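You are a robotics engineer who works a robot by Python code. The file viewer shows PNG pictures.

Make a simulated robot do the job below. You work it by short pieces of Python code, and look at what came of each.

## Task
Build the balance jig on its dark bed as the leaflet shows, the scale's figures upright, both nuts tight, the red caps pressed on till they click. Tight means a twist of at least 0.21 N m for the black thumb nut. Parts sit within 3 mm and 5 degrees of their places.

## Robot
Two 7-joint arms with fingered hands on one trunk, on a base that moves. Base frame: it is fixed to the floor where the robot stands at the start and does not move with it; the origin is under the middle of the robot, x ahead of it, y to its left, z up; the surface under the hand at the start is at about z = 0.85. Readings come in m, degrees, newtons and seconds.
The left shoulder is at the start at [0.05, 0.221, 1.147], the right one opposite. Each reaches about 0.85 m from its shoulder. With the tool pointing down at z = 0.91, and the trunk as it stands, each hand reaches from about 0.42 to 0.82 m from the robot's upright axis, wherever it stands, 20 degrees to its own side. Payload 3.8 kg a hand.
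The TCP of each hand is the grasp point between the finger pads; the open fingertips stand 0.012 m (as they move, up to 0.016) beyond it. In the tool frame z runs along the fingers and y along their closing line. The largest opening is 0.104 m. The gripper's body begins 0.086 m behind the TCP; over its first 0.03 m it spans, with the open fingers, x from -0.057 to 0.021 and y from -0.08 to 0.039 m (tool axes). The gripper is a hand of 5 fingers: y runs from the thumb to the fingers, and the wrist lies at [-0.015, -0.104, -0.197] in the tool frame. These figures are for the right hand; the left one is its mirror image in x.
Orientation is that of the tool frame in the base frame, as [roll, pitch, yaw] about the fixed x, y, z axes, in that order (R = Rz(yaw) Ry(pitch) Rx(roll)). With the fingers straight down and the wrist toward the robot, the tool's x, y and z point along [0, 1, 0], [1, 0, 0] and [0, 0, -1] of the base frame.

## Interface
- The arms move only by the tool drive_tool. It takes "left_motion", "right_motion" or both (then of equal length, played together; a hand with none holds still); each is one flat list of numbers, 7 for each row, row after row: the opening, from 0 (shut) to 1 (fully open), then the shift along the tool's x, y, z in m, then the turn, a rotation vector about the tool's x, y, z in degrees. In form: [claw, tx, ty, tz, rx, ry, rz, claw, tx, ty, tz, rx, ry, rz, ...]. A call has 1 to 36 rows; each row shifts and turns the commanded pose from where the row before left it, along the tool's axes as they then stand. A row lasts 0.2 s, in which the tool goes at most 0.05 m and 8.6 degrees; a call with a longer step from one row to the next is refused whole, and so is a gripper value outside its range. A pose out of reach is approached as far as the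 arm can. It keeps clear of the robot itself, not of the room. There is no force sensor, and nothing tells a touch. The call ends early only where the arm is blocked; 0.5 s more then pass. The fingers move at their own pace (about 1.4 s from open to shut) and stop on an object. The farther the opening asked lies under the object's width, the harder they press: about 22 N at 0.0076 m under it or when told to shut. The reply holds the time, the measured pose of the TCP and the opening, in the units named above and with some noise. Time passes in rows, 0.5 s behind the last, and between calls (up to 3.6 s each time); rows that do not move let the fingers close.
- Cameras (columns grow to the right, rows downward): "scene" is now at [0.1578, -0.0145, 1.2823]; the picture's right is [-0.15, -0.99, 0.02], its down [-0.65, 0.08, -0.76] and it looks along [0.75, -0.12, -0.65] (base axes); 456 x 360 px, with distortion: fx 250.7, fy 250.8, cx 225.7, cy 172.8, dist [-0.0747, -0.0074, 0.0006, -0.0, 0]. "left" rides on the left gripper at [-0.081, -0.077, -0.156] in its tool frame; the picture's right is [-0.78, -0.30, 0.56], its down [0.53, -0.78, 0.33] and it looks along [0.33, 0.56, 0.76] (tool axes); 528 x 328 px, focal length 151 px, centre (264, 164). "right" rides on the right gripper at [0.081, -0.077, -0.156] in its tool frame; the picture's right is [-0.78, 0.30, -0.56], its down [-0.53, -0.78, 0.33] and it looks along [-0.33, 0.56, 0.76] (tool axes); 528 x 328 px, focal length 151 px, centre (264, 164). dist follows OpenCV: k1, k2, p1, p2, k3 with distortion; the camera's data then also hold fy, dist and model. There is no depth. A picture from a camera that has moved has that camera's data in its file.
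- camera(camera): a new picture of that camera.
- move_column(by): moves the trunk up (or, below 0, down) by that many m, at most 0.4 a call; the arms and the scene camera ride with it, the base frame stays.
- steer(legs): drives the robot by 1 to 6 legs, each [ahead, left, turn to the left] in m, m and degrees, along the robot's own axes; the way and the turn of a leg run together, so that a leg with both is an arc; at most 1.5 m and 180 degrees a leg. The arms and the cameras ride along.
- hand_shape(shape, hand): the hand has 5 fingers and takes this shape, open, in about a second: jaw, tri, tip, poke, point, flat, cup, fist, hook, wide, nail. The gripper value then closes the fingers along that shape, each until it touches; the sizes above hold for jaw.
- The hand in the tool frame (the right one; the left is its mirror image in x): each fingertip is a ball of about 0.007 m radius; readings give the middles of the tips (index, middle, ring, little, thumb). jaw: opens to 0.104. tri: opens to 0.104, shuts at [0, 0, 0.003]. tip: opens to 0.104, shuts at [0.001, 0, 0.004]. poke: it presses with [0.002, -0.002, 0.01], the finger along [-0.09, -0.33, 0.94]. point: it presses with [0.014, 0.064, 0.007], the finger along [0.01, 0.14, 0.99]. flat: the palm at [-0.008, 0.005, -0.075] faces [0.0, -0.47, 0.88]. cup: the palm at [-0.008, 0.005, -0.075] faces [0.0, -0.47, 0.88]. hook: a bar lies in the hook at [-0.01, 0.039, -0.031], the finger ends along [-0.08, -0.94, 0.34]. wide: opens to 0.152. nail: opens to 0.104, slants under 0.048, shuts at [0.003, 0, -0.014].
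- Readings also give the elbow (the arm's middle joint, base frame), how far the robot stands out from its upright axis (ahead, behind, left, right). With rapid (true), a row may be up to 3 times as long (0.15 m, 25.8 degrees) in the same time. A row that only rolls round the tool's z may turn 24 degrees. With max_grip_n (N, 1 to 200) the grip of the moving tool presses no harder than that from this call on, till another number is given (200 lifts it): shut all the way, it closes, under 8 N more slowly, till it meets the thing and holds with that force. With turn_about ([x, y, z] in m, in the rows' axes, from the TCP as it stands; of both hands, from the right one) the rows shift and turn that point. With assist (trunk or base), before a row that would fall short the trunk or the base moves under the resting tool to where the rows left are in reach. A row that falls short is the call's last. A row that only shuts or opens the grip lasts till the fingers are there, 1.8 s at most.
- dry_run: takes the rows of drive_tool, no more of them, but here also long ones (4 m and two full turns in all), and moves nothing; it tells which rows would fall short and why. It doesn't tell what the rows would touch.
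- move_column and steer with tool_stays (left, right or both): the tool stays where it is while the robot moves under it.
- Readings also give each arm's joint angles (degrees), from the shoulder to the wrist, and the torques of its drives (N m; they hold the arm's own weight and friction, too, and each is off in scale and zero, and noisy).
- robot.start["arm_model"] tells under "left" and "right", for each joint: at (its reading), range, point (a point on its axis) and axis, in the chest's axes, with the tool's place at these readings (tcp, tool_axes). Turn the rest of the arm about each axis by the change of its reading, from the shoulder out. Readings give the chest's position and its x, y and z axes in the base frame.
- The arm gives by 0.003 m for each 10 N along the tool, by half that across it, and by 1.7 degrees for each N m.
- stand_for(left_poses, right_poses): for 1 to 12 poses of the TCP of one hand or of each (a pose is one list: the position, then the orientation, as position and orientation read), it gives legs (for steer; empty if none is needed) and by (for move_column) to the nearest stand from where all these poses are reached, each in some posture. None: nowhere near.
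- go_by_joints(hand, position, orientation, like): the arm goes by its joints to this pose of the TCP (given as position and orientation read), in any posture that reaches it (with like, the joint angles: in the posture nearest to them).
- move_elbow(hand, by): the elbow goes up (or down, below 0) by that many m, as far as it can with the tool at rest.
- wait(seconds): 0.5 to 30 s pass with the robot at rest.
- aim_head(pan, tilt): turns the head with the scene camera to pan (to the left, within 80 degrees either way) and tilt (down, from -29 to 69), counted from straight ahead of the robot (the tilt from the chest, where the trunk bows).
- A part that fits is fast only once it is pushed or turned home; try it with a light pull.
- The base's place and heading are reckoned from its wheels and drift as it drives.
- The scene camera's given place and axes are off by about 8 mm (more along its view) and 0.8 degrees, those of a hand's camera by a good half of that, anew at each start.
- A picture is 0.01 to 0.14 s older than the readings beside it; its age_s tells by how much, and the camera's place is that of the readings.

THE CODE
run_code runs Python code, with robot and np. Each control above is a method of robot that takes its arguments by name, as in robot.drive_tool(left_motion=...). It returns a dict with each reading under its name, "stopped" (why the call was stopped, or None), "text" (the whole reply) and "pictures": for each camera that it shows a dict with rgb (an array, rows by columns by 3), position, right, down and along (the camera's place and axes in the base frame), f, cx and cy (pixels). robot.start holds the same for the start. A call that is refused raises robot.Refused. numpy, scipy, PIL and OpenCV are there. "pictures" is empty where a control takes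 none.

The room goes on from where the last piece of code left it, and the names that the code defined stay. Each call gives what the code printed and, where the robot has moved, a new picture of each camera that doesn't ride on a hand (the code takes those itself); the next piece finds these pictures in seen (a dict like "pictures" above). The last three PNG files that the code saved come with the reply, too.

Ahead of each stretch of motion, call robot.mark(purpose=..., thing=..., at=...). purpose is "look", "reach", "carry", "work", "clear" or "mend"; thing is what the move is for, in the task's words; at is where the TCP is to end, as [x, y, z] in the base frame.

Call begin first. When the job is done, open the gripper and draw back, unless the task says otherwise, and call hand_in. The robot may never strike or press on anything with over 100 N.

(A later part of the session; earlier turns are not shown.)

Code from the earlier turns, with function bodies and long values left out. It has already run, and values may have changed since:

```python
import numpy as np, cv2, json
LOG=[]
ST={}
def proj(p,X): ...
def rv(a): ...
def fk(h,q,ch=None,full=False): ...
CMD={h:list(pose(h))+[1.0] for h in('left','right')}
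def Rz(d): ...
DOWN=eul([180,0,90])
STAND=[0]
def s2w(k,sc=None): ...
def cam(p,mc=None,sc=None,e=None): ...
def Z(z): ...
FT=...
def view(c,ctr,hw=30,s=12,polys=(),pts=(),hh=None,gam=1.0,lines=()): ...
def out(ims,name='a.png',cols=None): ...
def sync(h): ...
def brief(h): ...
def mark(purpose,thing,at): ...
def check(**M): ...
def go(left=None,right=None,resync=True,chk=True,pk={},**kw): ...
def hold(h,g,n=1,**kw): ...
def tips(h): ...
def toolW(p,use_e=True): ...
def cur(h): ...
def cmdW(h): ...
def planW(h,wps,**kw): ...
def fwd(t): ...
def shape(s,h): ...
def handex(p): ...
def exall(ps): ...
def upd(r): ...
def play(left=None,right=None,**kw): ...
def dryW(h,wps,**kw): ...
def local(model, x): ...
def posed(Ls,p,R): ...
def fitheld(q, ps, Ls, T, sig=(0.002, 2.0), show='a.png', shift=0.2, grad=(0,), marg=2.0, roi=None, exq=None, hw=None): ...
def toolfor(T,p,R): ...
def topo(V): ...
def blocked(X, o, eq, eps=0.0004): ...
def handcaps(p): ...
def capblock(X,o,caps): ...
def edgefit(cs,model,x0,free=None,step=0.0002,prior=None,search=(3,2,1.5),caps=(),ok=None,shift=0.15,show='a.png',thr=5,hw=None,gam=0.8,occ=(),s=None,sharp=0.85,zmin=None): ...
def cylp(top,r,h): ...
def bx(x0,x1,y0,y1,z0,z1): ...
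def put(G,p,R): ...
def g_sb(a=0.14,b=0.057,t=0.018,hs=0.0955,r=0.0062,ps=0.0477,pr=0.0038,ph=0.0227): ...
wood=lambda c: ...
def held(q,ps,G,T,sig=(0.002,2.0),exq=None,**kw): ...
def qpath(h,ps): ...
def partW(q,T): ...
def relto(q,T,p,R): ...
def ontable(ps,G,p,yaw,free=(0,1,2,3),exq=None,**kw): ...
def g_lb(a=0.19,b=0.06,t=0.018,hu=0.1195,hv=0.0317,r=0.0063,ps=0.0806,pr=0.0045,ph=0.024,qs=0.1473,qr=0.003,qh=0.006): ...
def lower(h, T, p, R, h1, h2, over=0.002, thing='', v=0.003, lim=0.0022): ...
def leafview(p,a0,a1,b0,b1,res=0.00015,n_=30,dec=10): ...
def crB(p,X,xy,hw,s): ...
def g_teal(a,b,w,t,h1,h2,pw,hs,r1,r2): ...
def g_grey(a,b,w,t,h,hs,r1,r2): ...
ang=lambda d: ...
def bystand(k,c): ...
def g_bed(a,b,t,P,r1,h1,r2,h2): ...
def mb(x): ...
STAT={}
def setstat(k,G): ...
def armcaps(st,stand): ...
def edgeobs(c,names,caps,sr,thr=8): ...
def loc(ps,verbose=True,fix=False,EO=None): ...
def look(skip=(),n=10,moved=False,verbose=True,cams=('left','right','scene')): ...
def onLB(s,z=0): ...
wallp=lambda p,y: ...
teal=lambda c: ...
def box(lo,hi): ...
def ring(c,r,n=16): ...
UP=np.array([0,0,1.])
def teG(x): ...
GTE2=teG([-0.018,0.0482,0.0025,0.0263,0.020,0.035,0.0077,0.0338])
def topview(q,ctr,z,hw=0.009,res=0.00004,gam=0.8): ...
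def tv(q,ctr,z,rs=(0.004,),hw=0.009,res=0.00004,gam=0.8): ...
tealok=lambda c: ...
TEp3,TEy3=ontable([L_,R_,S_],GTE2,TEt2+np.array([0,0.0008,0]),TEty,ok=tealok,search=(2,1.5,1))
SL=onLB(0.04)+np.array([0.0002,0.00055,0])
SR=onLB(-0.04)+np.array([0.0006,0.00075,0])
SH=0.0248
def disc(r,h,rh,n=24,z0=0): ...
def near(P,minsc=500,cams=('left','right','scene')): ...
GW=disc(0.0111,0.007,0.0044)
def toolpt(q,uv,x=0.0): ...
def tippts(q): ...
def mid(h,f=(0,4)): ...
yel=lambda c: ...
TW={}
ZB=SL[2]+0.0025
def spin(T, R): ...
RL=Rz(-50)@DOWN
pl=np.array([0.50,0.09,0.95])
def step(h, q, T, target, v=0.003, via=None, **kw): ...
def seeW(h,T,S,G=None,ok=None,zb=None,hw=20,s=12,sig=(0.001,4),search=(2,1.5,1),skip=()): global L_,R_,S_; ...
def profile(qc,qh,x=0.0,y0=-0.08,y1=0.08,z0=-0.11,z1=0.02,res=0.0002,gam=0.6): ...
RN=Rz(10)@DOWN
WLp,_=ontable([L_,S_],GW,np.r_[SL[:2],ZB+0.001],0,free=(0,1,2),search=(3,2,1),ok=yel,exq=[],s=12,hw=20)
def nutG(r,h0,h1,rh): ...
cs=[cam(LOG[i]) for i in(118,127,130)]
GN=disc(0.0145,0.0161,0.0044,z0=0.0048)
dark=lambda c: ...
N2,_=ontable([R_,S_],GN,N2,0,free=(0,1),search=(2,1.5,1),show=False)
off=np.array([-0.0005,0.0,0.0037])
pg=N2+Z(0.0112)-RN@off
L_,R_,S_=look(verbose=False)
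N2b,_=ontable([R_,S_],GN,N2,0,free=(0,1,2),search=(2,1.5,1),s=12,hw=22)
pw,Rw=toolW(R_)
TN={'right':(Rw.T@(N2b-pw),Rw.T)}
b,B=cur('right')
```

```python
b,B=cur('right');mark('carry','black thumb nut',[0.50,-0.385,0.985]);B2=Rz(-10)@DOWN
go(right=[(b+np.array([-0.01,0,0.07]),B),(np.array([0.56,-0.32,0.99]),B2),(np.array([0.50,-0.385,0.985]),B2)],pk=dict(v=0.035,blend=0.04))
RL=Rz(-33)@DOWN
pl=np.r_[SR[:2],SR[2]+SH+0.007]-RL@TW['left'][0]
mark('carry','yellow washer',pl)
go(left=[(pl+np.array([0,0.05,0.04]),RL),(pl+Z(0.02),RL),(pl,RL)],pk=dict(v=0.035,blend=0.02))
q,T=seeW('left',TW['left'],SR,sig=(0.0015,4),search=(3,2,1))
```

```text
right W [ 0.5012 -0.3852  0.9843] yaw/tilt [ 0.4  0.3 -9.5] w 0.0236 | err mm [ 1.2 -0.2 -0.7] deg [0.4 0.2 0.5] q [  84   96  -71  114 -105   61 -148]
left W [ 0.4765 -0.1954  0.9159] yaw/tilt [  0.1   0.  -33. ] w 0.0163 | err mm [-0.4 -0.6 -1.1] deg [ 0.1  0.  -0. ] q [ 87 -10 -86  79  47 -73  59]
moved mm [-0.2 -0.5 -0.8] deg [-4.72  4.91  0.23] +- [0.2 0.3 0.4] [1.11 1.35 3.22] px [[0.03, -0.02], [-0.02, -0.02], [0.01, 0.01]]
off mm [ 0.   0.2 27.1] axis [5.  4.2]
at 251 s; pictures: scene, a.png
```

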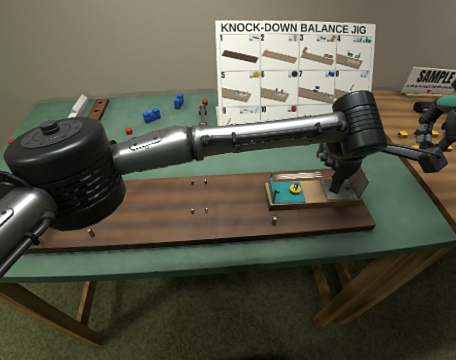

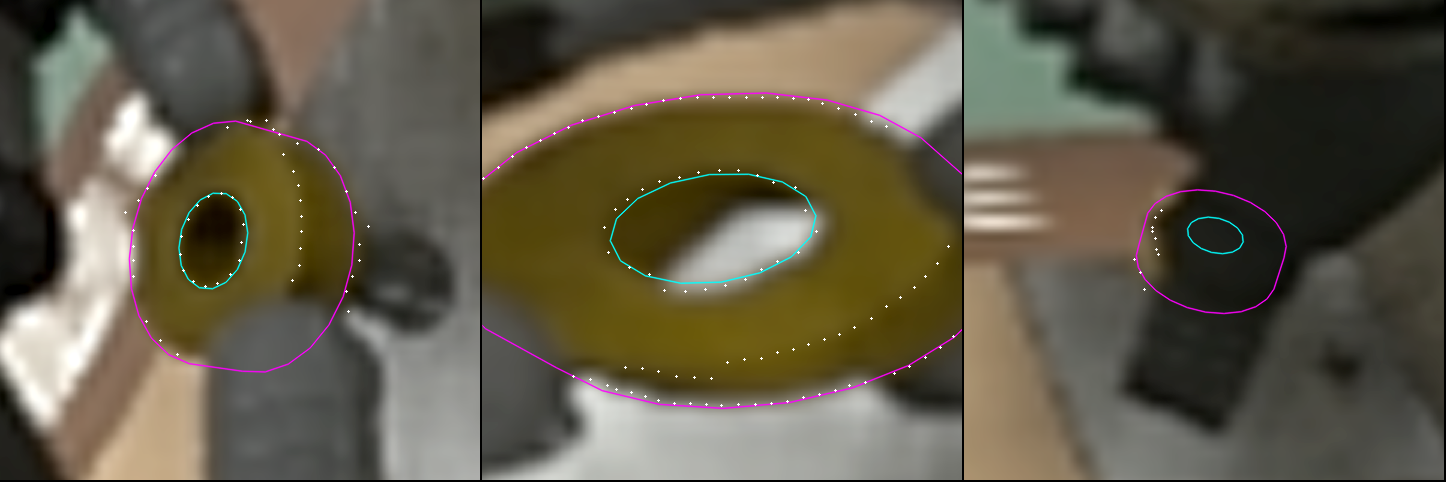

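```python
def level(q,T,k=1.0):
    a,A=partW(q,T);n=A[:,2];ax=np.cross(n,UP);return rv(ax*k)@A
A=level(q,T,0.9);pt,Rt=toolfor(T,np.r_[SR[:2],ZB+0.0237],A)
mark('carry','yellow washer',pt)
go(left=[(pt,Rt)],pk=dict(v=0.003,w=2.5))
q,T=seeW('left',T,SR,hw=30,s=8)
ims=[]
for p_ in (L_,R_):
    c=cam(p_);uv=proj(c,(SR+Z(0.02))[None])[0];ims.append(view(c,uv,40,8,gam=0.7,polys=[np.vstack([ring(SR+Z(0.0025),0.0037),ring(SR+Z(SH),0.0037)])]+STAT['grey'][0]))
out(ims,'b.png')
```

```text
left W [ 0.4754 -0.1937  0.9137] yaw/tilt [  5.1  -3.5 -33. ] w 0.0163 | err mm [-2.3  0.1  1.2] deg [-0.1 -0.1  0. ] q [ 88 -12 -88  79  44 -76  60]
moved mm [ 0.5 -0.  -0.4] deg [-0.21 -0.59 -0.24] +- [0.2 0.3 0.4] [1.16 1.52 3.35] px [[0.03, 0.02], [0.0, -0.04], [0.04, 0.0]]
off mm [-0.8  0.2 24.4] axis [-0.3  0.7]
at 253 s; pictures: scene, a.png, b.png
```

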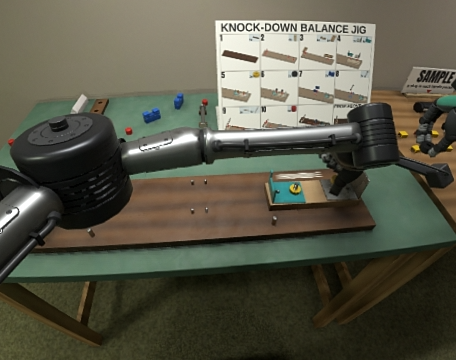

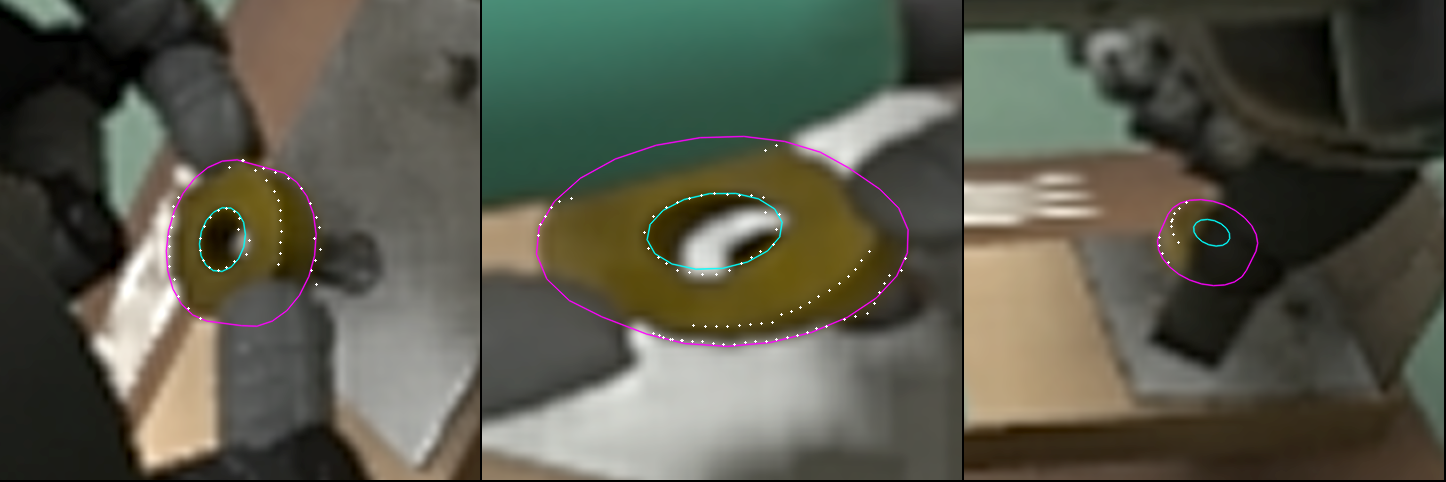

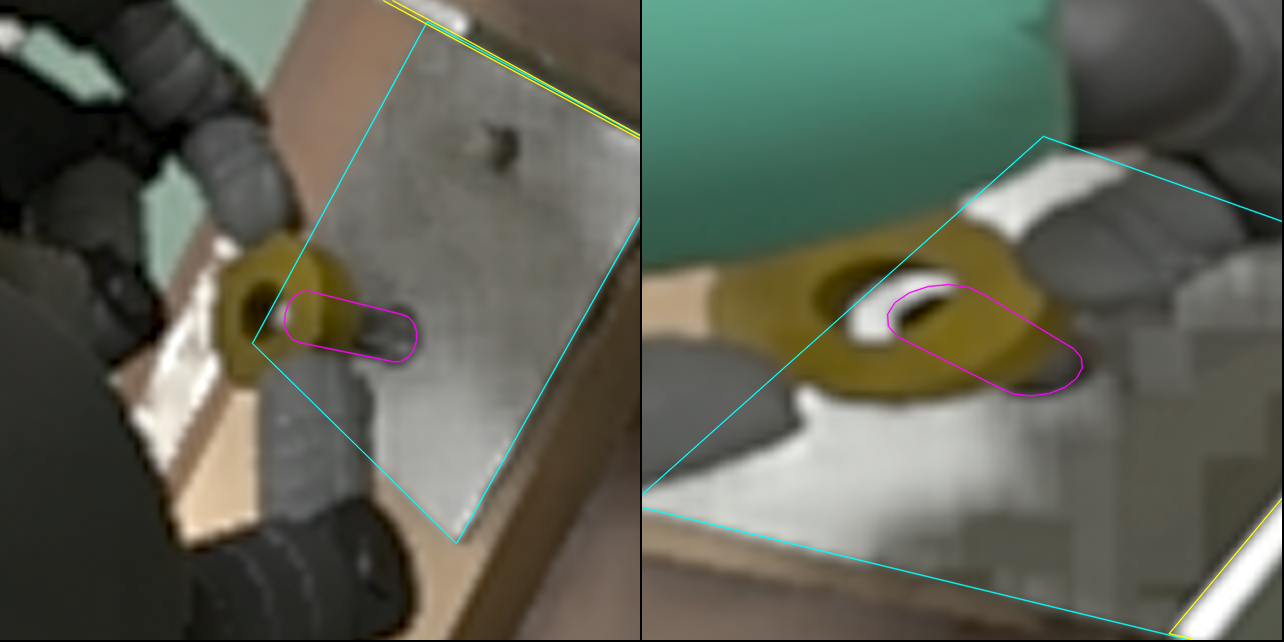

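```python
mark('work','yellow washer',cur('left')[0]-Z(0.023))
step('left',q,T,np.r_[SR[:2]+[0.0002,0],ZB+0.0195],v=0.002,via=0.0012)
q,T=seeW('left',T,SR,sig=(0.002,8),hw=30,s=8)
```

```text
left W [ 0.4786 -0.194   0.9078] yaw/tilt [  5.3  -3.4 -33. ] w 0.0163 | err mm [ 1.1 -0.2 -0.9] deg [ 0.2  0.  -0. ] q [ 88 -12 -89  78  44 -75  60]
F [-1.7  1.6  2.1]
moved mm [-0.2  0.2  0.3] deg [-0.11 -0.57  0.37] +- [0.2 0.3 0.4] [1.27 1.47 4.63] px [[0.07, -0.04], [-0.03, -0.05], [0.02, 0.01]]
off mm [ 0.2 -0.2 19.1] axis [-0.7  0.7]
at 254 s; pictures: scene, a.png
```

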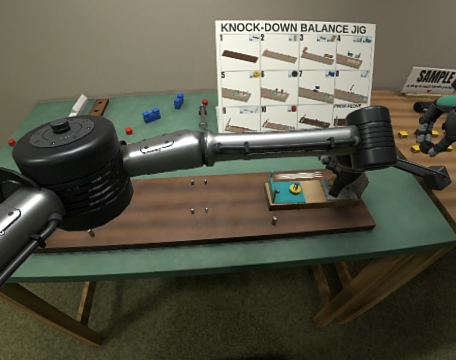

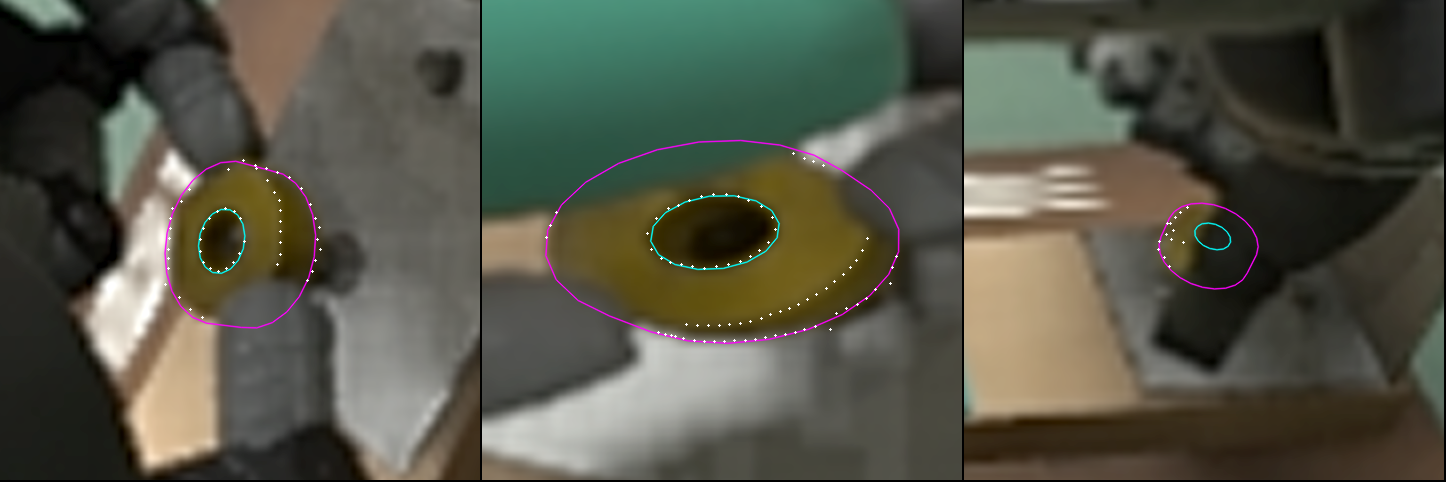

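```python
step('left',q,T,np.r_[SR[:2]+[0.0002,-0.0001],ZB+0.0018],v=0.004)
q,T=seeW('left',T,SR,sig=(0.002,8),hw=30,s=8)
N1=np.array([0.3799,0.5366,0.8515]);RN1=Rz(-25)@DOWN
p,R=cur('left')
wps=[(p+Z(0.07),R,0.34),(np.array([0.47,0.1,0.98]),Rz(-35)@DOWN,0.5),(np.array([0.43,0.42,0.97]),RN1,0.6),(N1+Z(0.09),RN1,0.7)]
sync('left');ps=planW('left',wps,v=0.045,blend=0.04);Q=qpath('left',ps);print(Q[::3].round());check(left=ps)
```

```text
left W [ 0.4769 -0.1945  0.8898] yaw/tilt [  5.2  -3.5 -33. ] w 0.0163 | err mm [-0.7 -0.5 -0.9] deg [-0.1 -0.1 -0.1] q [ 86 -12 -90  78  42 -74  60]
F [-0.2 -1.6 -0.7]
moved mm [-0.5 -0.1  0.4] deg [-1.74 -0.08 -0.92] +- [0.3 0.4 0.5] [2.28 2.01 5.97] px [[0.07, -0.03], [-0.04, -0.06], [0.03, -0.01]]
off mm [ 0.1 -0.4  1.4] axis [-1.   2.6]
n 20 min [ 79. -12. -89.  78.  43. -81. -37.   0.] max [ 92. 119. -68. 135. 116. -48.  60.   0.]
[[ 88. -12. -89.  78.  43. -75.  60.   0.]
 [ 91.   2. -83.  95.  49. -81.  58.   0.]
 [ 88.  29. -78. 118.  55. -79.  53.   0.]
 [ 85.  57. -71. 130.  66. -71.  40.   0.]
 [ 81.  85. -68. 135.  79. -60.  23.   0.]
 [ 79. 106. -71. 129.  97. -51.  -3.   0.]
 [ 81. 118. -80. 118. 114. -49. -33.   0.]]
at 256 s; pictures: scene, a.png
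```

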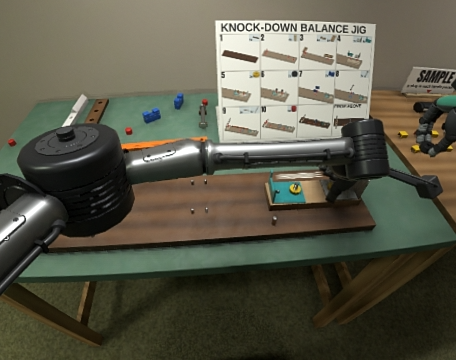

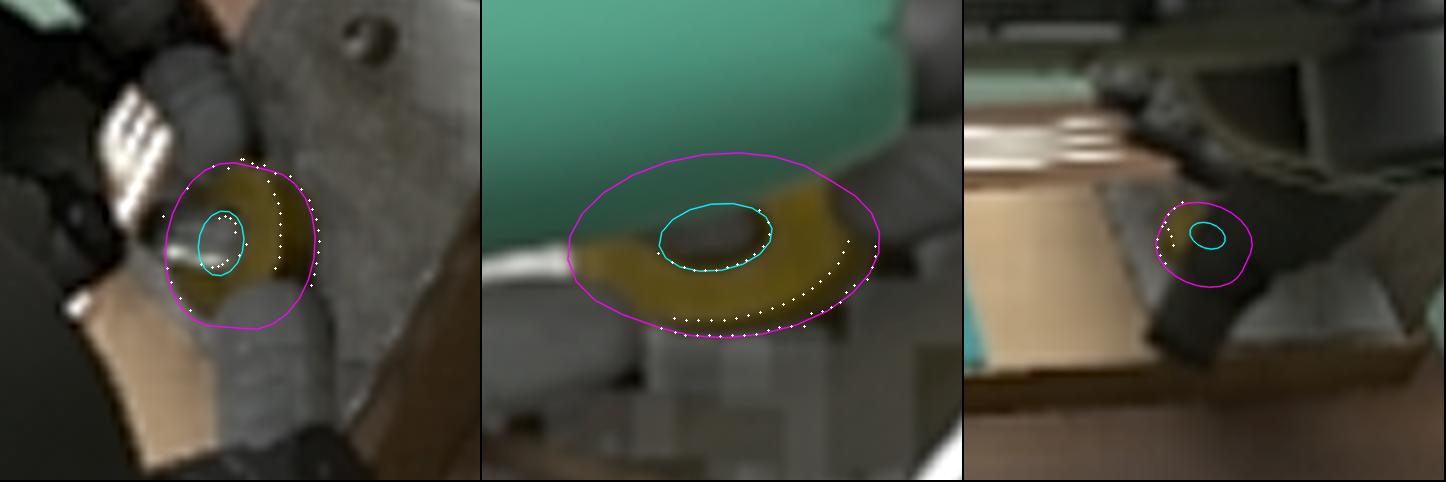

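```python
p,R=cur('left');mark('clear','yellow washer',p+Z(0.07))
go(left=[(p-Z(0.0005),R,0.2),(p-Z(0.0005),R,0.33)],chk=False,pk=dict(ease=False))
wps=[(p+Z(0.075),R,0.33),(np.array([0.51,0.1,0.985]),Rz(-35)@DOWN,0.5),(np.array([0.46,0.42,0.98]),RN1,0.6),(N1+Z(0.10),RN1,0.7)]
go(left=wps,pk=dict(v=0.042,blend=0.04))
mark('reach','black thumb nut',N1+Z(0.015))
shape('tri','left')
go(left=[(N1+Z(0.07),RN1,0.5),(N1+Z(0.05),RN1,0.41)],pk=dict(v=0.025,blend=0.02))
L_,R_,S_=look(skip=('nut1',))
N1,_=ontable([L_],GN,N1,0,free=(0,1),search=(2,1.5,1),s=12,hw=22)
WRp,_=ontable([R_,S_],GW,np.r_[SR[:2],ZB],0,free=(0,1,2),search=(3,2,1),ok=yel,exq=[],s=8,hw=30,show='b.png');print((WRp-np.r_[SR[:2],ZB])*1e3)
```

```text
left W [ 0.479  -0.1943  0.8911] yaw/tilt [  5.1  -3.5 -32.9] w 0.0339 | err mm [ 1.  -0.1  1.7] deg [-0.1  0.1  0.1] q [ 86 -12 -90  78  42 -74  60]
left W [0.3814 0.5371 0.9533] yaw/tilt [  0.   -0.2 -25.2] w 0.0769 | err mm [1.5 0.5 1.8] deg [-0.  -0.2 -0.2] q [ 91 119 -85 116 112 -55 -35]
left W [0.3794 0.5363 0.9002] yaw/tilt [ -0.1   0.3 -24.7] w 0.0412 | err mm [-0.5 -0.3 -1.3] deg [-0.1  0.3  0.3] q [ 90 118 -93 115 111 -48 -37]
stand 63 base [0.0275 0.0595]
  left pts 1 edges 350 med 0.27 tcp off [ 0.7 -0.6  0.9]
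  right pts 0 edges 218 med 0.23 tcp off [-1.3  0.3 -0.9]
  scene pts 4 edges 954 med 0.17
pos [0.3804 0.5352 0.8515] yaw 0.0 moved mm [ 0.5 -1.4  0. ] 0.0 +- [0.3 0.3] px [[0.01, 0.01]]
pos [ 0.4758 -0.1942  0.8966] yaw 0.0 moved mm [ 0.9 -0.2  0.4] 0.0 +- [0.2 0.2 0.5] px [[-0.02, 0.02], [-0.0, -0.05]]
[ 0.8655 -0.1931  0.3602]
at 267 s; pictures: scene, a.png, b.png
```

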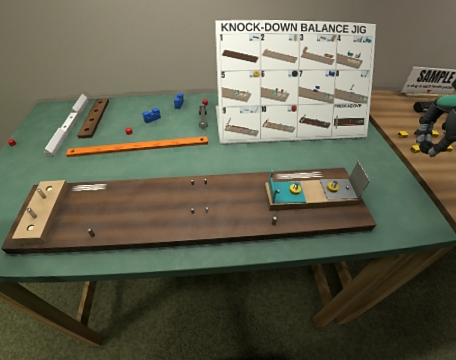

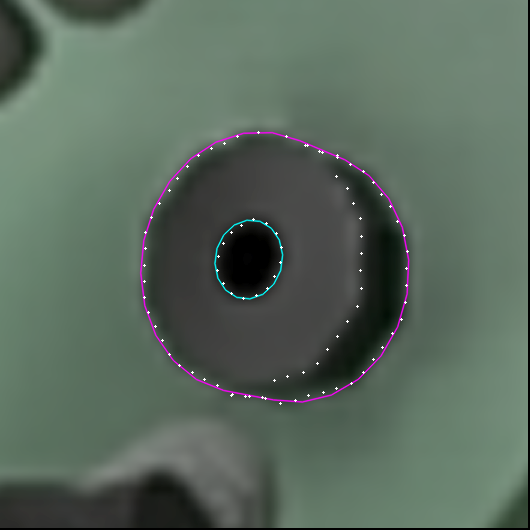

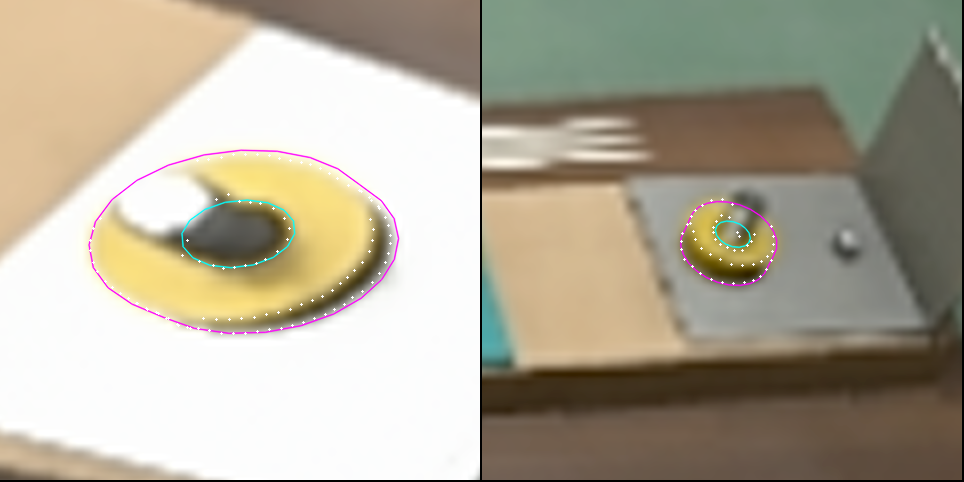

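```python
off=np.array([0.0005,0.0,0.0037])
pg=N1+Z(0.0108)-RN1@off
mark('reach','black thumb nut',pg)
go(left=[(pg+Z(0.02),RN1,0.40),(pg,RN1,0.38)],pk=dict(v=0.012,blend=0.008))
FT['nut1'][1]='gone'
hold('left',0.2,3,max_grip_n=14);print(tips('left')[[0,1,4]])
L_,R_,S_=look(verbose=False)
N1b,_=ontable([L_],GN,N1,0,free=(0,1),search=(2,1.5,1),s=12,hw=22)
pw,Rw=toolW(L_);TN['left']=(Rw.T@(N1b-pw),Rw.T);print(TN['left'][0],((tippts(L_)[[0,1,4]]-N1b)*1e3).round(1))
ZW=ZB+0.007
RR=Rz(27)@DOWN;pr=np.r_[SR[:2],SR[2]+SH+0.007]-RR@TN['right'][0]
a,A=cur('left');b,B=cur('right');RL=Rz(-50)@DOWN
wl=[(a+Z(0.10),A),(np.array([0.47,0.38,0.975]),Rz(-35)@DOWN),(np.array([0.50,0.09,0.955]),RL)]
wr=[(np.r_[pr[:2]+[0.005,-0.05],0.995],Rz(10)@DOWN),(pr+Z(0.045),RR),(pr,RR)]
sync('left');sync('right');qpath('left',planW('left',wl));qpath('right',planW('right',wr,blend=0.02));print(check(left=planW('left',wl),right=planW('right',wr,blend=0.02)))
```

```text
left W [0.38   0.5354 0.8671] yaw/tilt [  0.4  -0.2 -25.2] w 0.0393 | err mm [-0.2  0.6  1.1] deg [ 0.4 -0.3 -0.2] q [ 89 116 -98 114 110 -42 -40]
left W [0.3801 0.5355 0.8672] yaw/tilt [  0.4  -0.2 -25.2] w 0.024 | err mm [-0.1  0.7  1.2] deg [ 0.4 -0.3 -0.2] q [ 89 116 -98 114 110 -42 -40]
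[[-0.0089  0.0171  0.0041]
 [ 0.0076  0.0192  0.0027]
 [ 0.0006 -0.0193  0.0025]]
pos [0.3802 0.5359 0.8515] yaw 0.0 moved mm [-0.2  0.7  0. ] 0.0 +- [0.3 0.3] px [[-0.0, -0.0]]
[ 0.0015 -0.0001  0.0156] [[ 11.1 -16.7  11.4]
 [ 20.   -2.7  12.9]
 [-17.8   7.3  13.1]]
n 16 min [ 89.  47. -95. 115.  74. -61. -38.   0.] max [ 91. 118. -77. 125. 111. -45.  21.   0.]
n 8 min [  84.   87.  -77.  116. -105.   53. -162.    0.] max [  89.   96.  -73.  129.  -98.   63. -149.    0.]
True
at 270 s; pictures: scene, a.png
```

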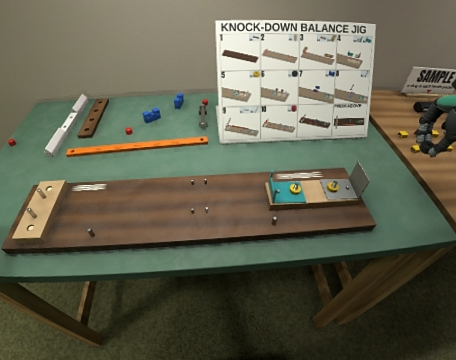

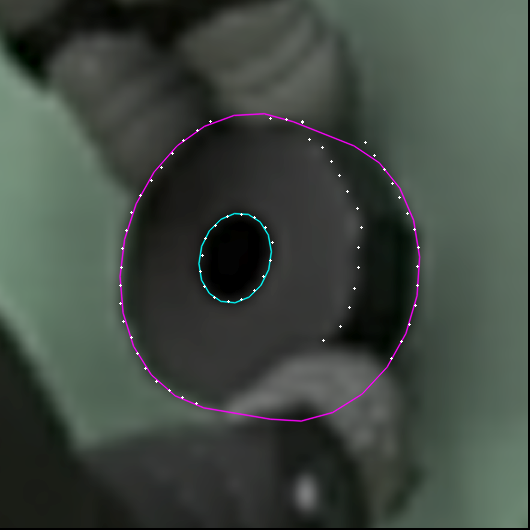

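```python
mark('carry','black thumb nut',pr)
go(left=wl,right=wr,pk=dict(v=0.04,blend=0.025))
anyc=lambda c:np.ones(len(c),bool)
q,T=seeW('right',TN['right'],SR,G=GN,ok=dark,zb=ZW,sig=(0.001,3),hw=24,s=10)
```

```text
left W [0.5003 0.0902 0.9561] yaw/tilt [ -0.    0.3 -50.1] w 0.0214 | err mm [0.3 0.2 1.1] deg [ 0.1  0.3 -0.1] q [ 91  47 -82 116  74 -61  21]
right W [ 0.4742 -0.1919  0.9395] yaw/tilt [-0.4 -0.1 26.9] w 0.0225 | err mm [-0.   1.8 -1.5] deg [-0.3 -0.1 -0.1] q [  80   86  -74  129 -104   54 -160]
moved mm [-0.7 -0.2 -0.1] deg [-0.1   0.29  0.01] +- [0.4 0.4 0.4] [1.13 1.3  2.88] px [[0.02, 0.0], [-0.02, -0.02], [0.05, -0.02]]
off mm [ 0.   0.8 21.5] axis [-0.   0.5]
at 274 s; pictures: scene, a.png
```

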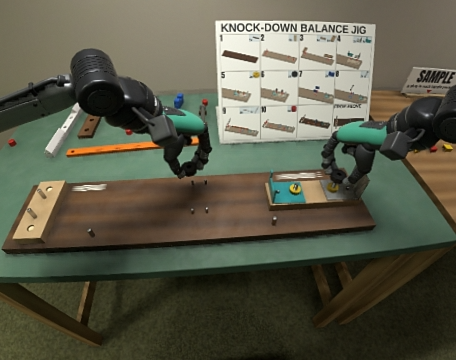

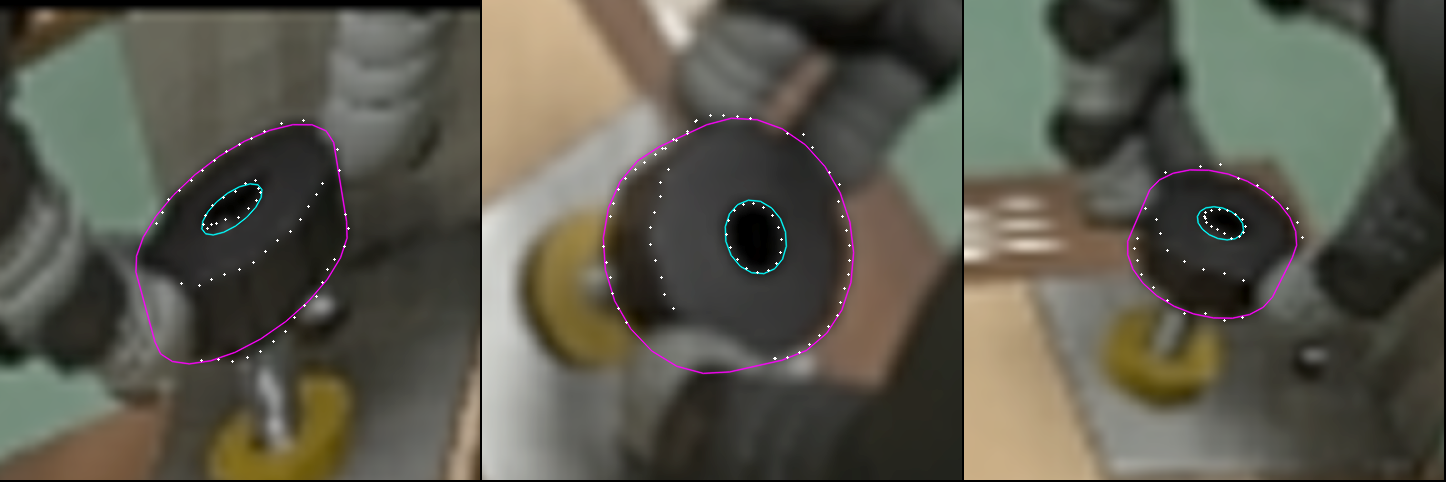

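```python
mark('carry','black thumb nut',cur('right')[0]-Z(0.005))
step('right',q,T,np.r_[SR[:2]+[0.0002,0],ZW+0.0165],v=0.003)
q,T=seeW('right',T,SR,G=GN,ok=dark,zb=ZW,sig=(0.001,3),hw=24,s=10)
```

```text
right W [ 0.476  -0.1946  0.9355] yaw/tilt [-0.4 -0.2 26.8] w 0.024 | err mm [ 0.9 -1.2  0.2] deg [-0.   0.1 -0. ] q [  80   86  -74  129 -105   53 -160]
F [-0.9  0.   0.7]
moved mm [-0.3 -0.1  0.5] deg [-0.5   1.23 -0.01] +- [0.4 0.4 0.4] [1.26 1.24 2.9 ] px [[-0.01, -0.02], [-0.04, -0.02], [0.06, -0.03]]
off mm [ 0.3 -0.6 17.4] axis [1.3 0.9]
at 275 s; pictures: scene, a.png
```

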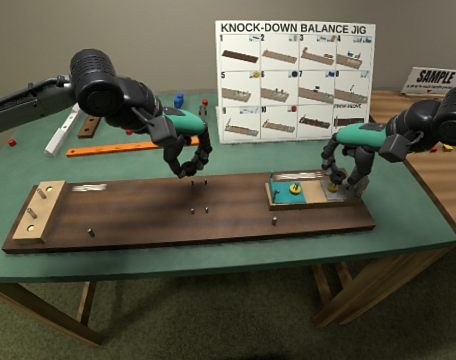

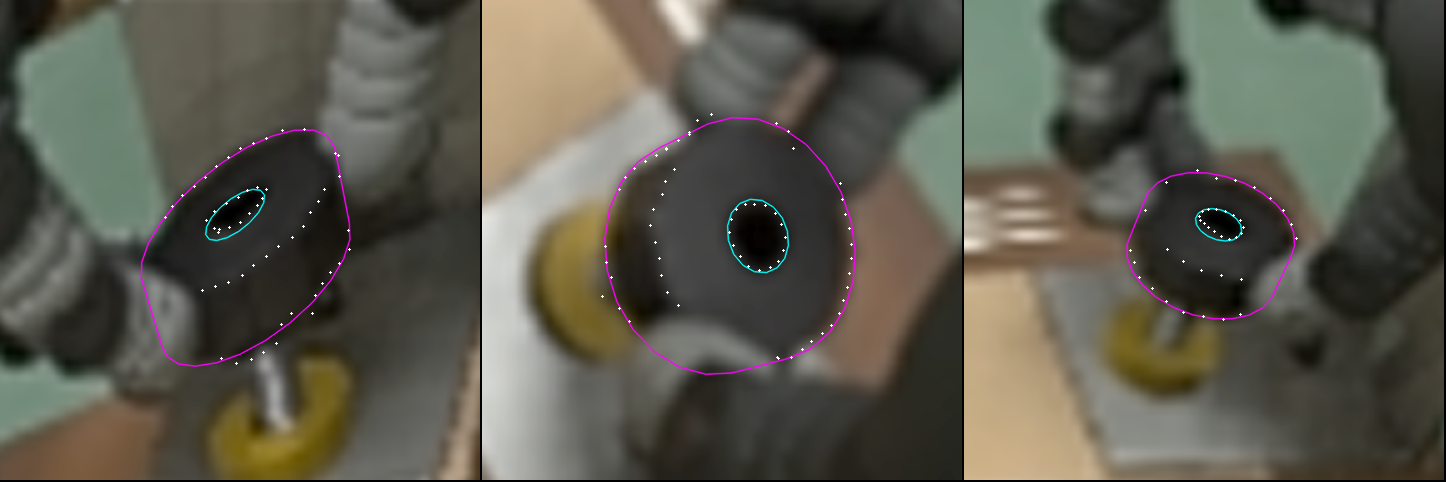

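```python
mark('work','black thumb nut',cur('right')[0]-Z(0.005))
step('right',q,T,np.r_[SR[:2]+[0.0002,-0.0001],ZW+0.012],v=0.002,via=0.0012)
q,T=seeW('right',T,SR,G=GN,ok=dark,zb=ZW,sig=(0.002,5),hw=24,s=10);print(T[0],tips('right')[[0,1,4]])
```

```text
right W [ 0.4765 -0.1946  0.9315] yaw/tilt [-0.4 -0.1 26.9] w 0.024 | err mm [ 1.  -1.1  1.2] deg [-0.1  0.1  0.1] q [  79   86  -75  129 -105   53 -160]
F [-1.5 -1.2  0.6]
moved mm [-0.1 -0.4 -0.2] deg [-0.96  0.64  0.24] +- [0.5 0.5 0.4] [1.37 1.38 4.5 ] px [[0.03, 0.01], [0.0, -0.03], [0.05, -0.01]]
off mm [-0.2 -0.7 12.4] axis [2.2 1.9]
[-0.0007 -0.0009  0.0153] [[ 0.0092  0.0171  0.0048]
 [-0.0084  0.0179  0.003 ]
 [ 0.0002 -0.0201  0.0031]]
at 276 s; pictures: scene, a.png
```

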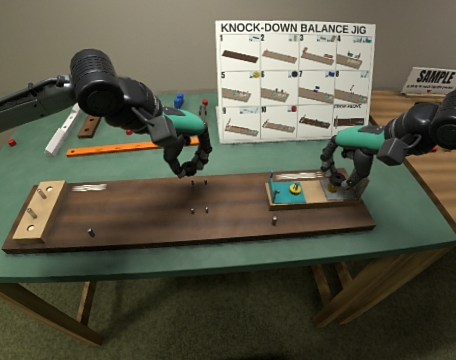

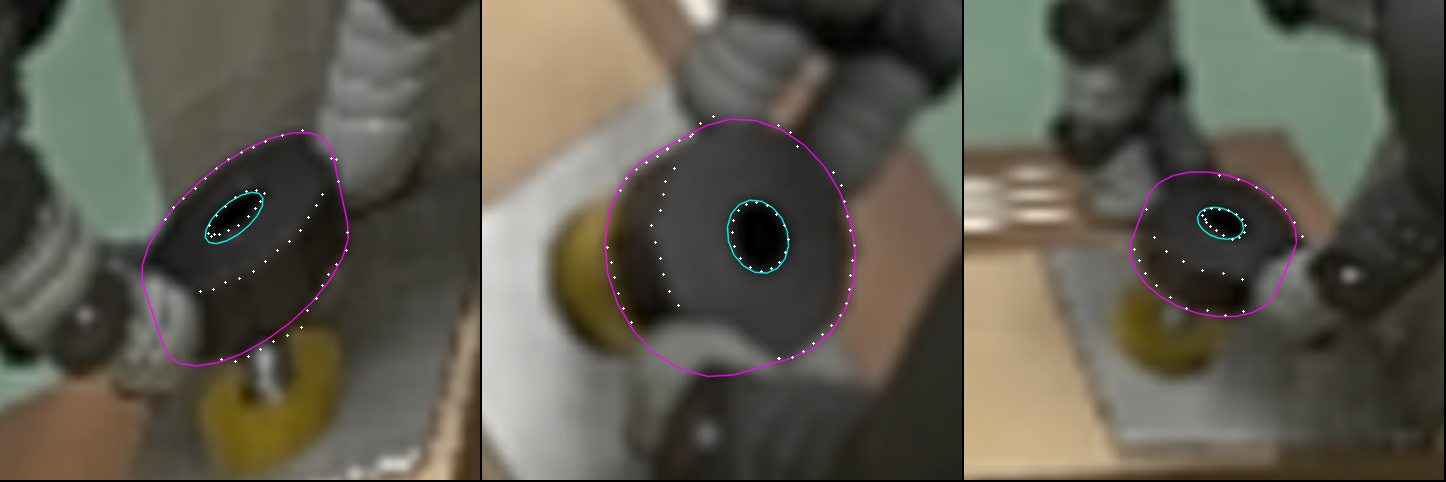

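```python
ref0=dict(ST)
step('right',q,T,np.r_[SR[:2]+[0.0,-0.0002],ZW+0.007],v=0.002)
q,T=seeW('right',T,SR,G=GN,ok=dark,zb=ZW,sig=(0.002,5),hw=24,s=10);print(T[0],tips('right')[[0,1,4]])
```

```text
right W [ 0.4737 -0.1937  0.9245] yaw/tilt [-0.1 -0.1 26.8] w 0.0236 | err mm [-1.7 -0.5 -1. ] deg [ 0.1 -0.1 -0.1] q [  78   86  -75  129 -106   52 -160]
F [ 0.3  0.5 -0.4]
moved mm [ 0.2 -0.1 -0. ] deg [ 0.01  0.11 -0.63] +- [0.5 0.5 0.4] [1.41 1.49 4.55] px [[-0.02, -0.01], [-0.04, 0.01], [0.03, -0.04]]
off mm [-0.2 -0.9  6.4] axis [2.  1.8]
[-0.0009 -0.0008  0.0153] [[ 0.0092  0.0171  0.0048]
 [-0.0084  0.0179  0.003 ]
 [-0.0006 -0.0191  0.0032]]
at 277 s; pictures: scene, a.png
```

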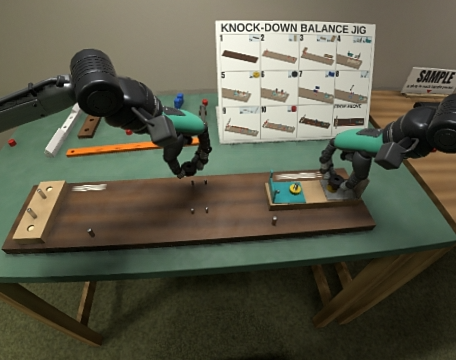

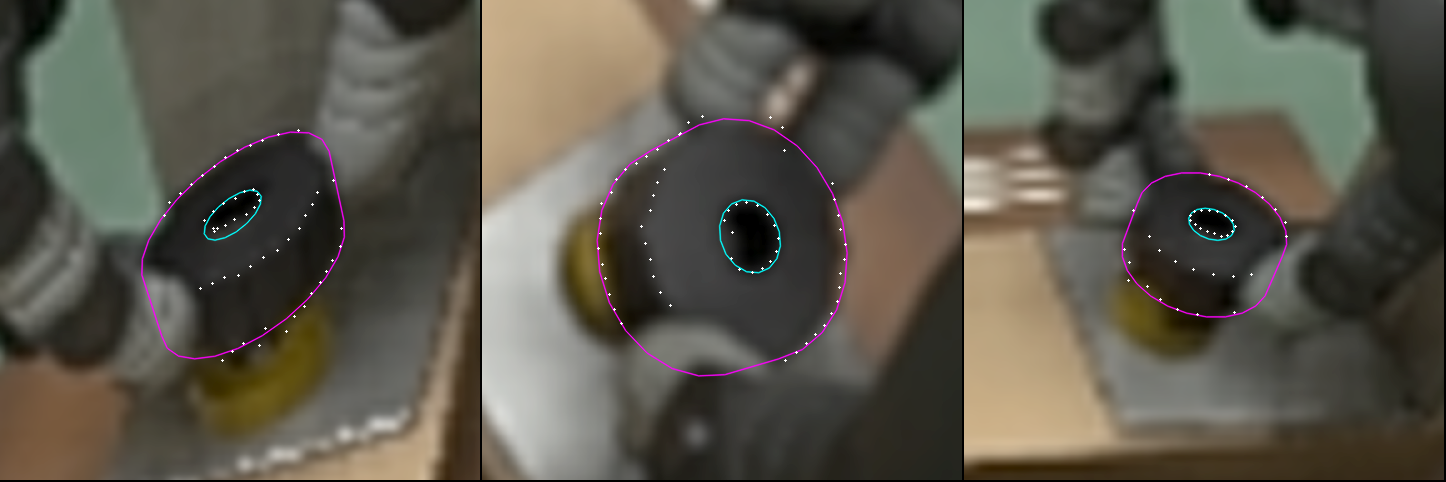

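```python
step('right',q,T,np.r_[SR[:2]+[0.0,-0.0006],ZW+0.0005],v=0.002)
q,T2=seeW('right',T,SR,G=GN,ok=dark,zb=ZW,sig=(0.002,5),hw=24,s=10);print(T2[0],tips('right')[[0,1,4]]);print(ST['right_joint torques'])
```

```text
right W [ 0.4754 -0.1933  0.924 ] yaw/tilt [-0.2 -0.5 26.9] w 0.0239 | err mm [0.3 0.1 4.9] deg [ 0.1 -0.2  0. ] q [  78   86  -75  128 -107   52 -160]
F [ 1.9  1.1 -6.2]
moved mm [-0.1 -0.1  0.7] deg [ 0.89 -0.33 -0.06] +- [0.5 0.5 0.4] [1.5  1.39 4.47] px [[0.01, -0.0], [-0.02, -0.01], [0.02, -0.04]]
off mm [ 0.  -0.5  5.5] axis [1.6 0.9]
[-0.001  -0.001   0.0146] [[ 0.0089  0.0177  0.003 ]
 [-0.0084  0.0179  0.003 ]
 [-0.0006 -0.0191  0.0032]]
[7.73, 2.17, 3.84, 0.25, 0.03, -0.25, -0.01]
at 278 s; pictures: scene, a.png
```

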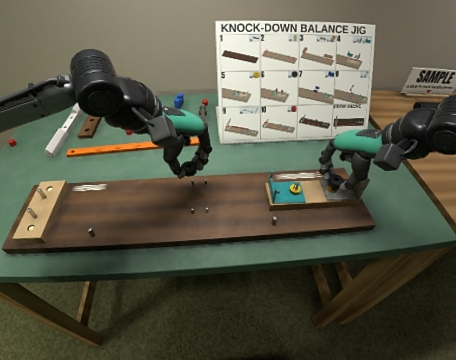

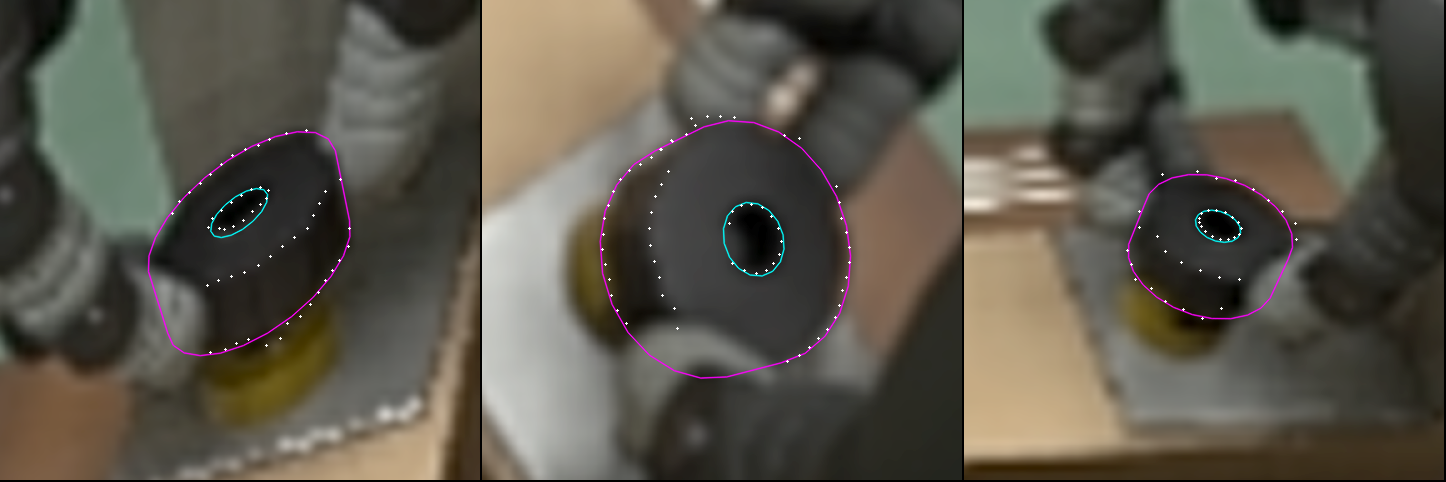

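```python
def raw(h,rows,**kw):
    r=upd(robot.drive_tool(**{h+'_motion':[float(x) for row in rows for x in row]},**kw));sync(h);CMD[h][2]=rows[-1][0]
    if r['stopped']: print('STOPPED',r['stopped'],r['text'][:400])
    return r
def rollrows(g,deg,w=12):
    n=max(1,int(np.ceil(abs(deg)/w+0.6)));sp=np.ones(n)
    if n>=3: sp[0]=0.7;sp[-1]=0.7
    return [[g,0,0,0,0,0,deg*s/sp.sum()] for s in sp]
def yawof(h): R=cur(h)[1];return np.degrees(np.arctan2(R[1,1],R[0,1]))
def wrench(h,ref):
    q=ST[h+'_joint angles'];pp,RR,pts,axs=fk(h,q,None,True);J=np.c_[np.cross(axs,pp-pts),axs]
    dt=np.array(ST[h+'_joint torques'])-np.array(ref[h+'_joint torques']);w=np.array([1/.5,1/.5,1/.3,1/.3,1/.06,1/.06,1/.06])
    x=np.linalg.lstsq(J*w[:,None],dt*w,rcond=None)[0];A,t=s2w(STAND[0]);return A@x[:3],A@x[3:]
T=T2;TA=[float(T[0][0]),float(T[0][1]),0.0]
rows=[[0.2,0,0,-0.0012,0,0,0]]+rollrows(0.2,70)
print(robot.dry_run(right_motion=[float(x) for r in rows for x in r])['text'][:300])
mark('work','black thumb nut',cur('right')[0])
raw('right',rows,turn_about=TA);brief('right');print(ST['right_joint torques'],tips('right')[[0,1,4]])
q,T2=seeW('right',T,SR,G=GN,ok=dark,zb=ZW,sig=(0.002,5),hw=24,s=10);print(T2[0])
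```

```text
every row is in reach
right fingertips at the last pose, as now bent (base frame): [[0.397, -0.358, 0.918], [0.381, -0.367, 0.918], [0.357, -0.354, 0.986], [0.345, -0.357, 0.991], [0.371, -0.329, 0.918]]
right W [ 0.4764 -0.193   0.9224] yaw/tilt [ -0.2  -0.6 -43.1] w 0.0218 | err mm [0. 0. 0.] deg [0. 0. 0.] q [  83   66  -80  131 -134  102  -76]
[11.61, 1.61, 4.08, -0.11, -0.27, 0.33, 0.01] [[ 0.0102  0.0171  0.0038]
 [-0.0084  0.0179  0.003 ]
 [ 0.0001 -0.0201  0.0027]]
moved mm [0.5 0.3 0.8] deg [-1.65 -0.21 -0.31] +- [0.6 0.7 0.6] [1.15 2.04 4.56] px [[-0.0, -0.01], [-0.01, 0.01], [0.0, -0.02]]
off mm [-0.1 -0.2  5.5] axis [0.7 0.4]
[-0.0003 -0.0008  0.0139]
at 281 s; pictures: scene, a.png
```

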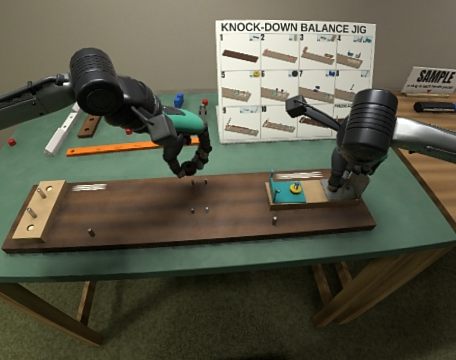

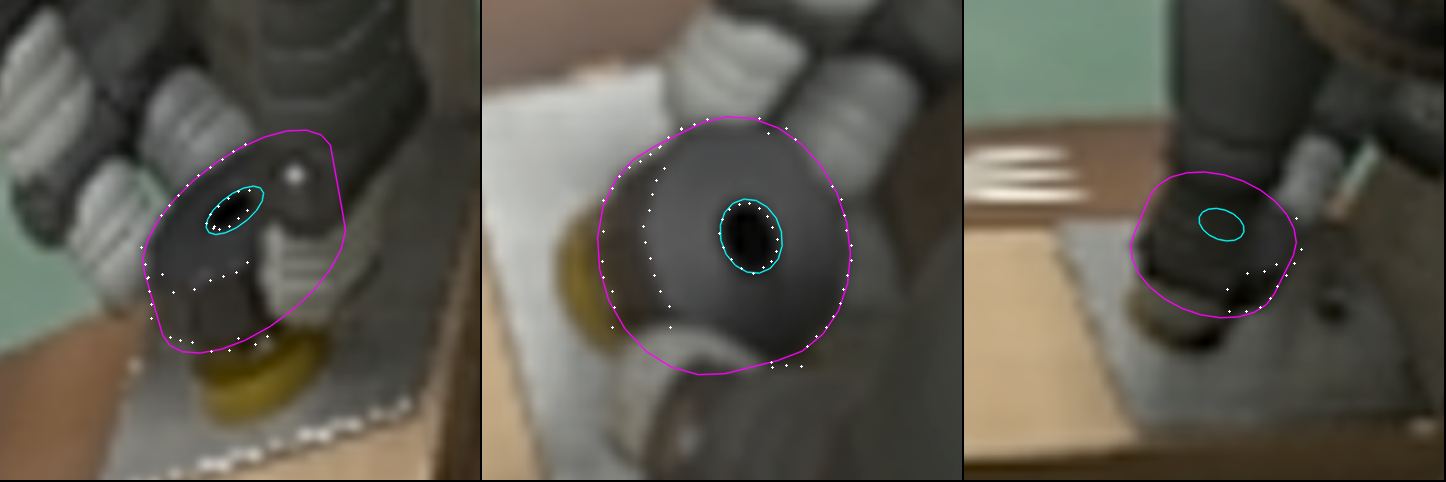

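```python
def nutview(qs,S,h,gam=0.45,hw=22,s=12,ov=True):
    ims=[]
    for p_ in qs:
        c=cam(p_);uv=proj(c,np.r_[S[:2],ZW+0.006][None])[0]
        P=np.r_[S[:2],ZW+h]
        ims.append(view(c,uv,hw,s,gam=gam,polys=[ring(np.r_[S[:2],ZW],0.0111,32),ring(P+Z(0.0161),0.0145,32),ring(P,0.008,32),ring(P+Z(0.0048),0.0145,32)] if ov else []))
    return ims
k=STAND[0]
out(nutview([bystand(k-4,'left'),bystand(k-1,'left'),bystand(k,'left')],SR,0.0055,ov=False)+nutview([bystand(k-4,'left'),bystand(k-1,'left'),bystand(k,'left')],SR,0.0055),'a.png',3)
lf=[p for p in LOG if p['cam']=='right' and p['stand']==50][-1]
c=cam(lf);out([view(c,(404,122),20,12),view(c,(358,130),30,8)],'b.png')
```

```text
at 281 s; pictures: a.png, b.png
```

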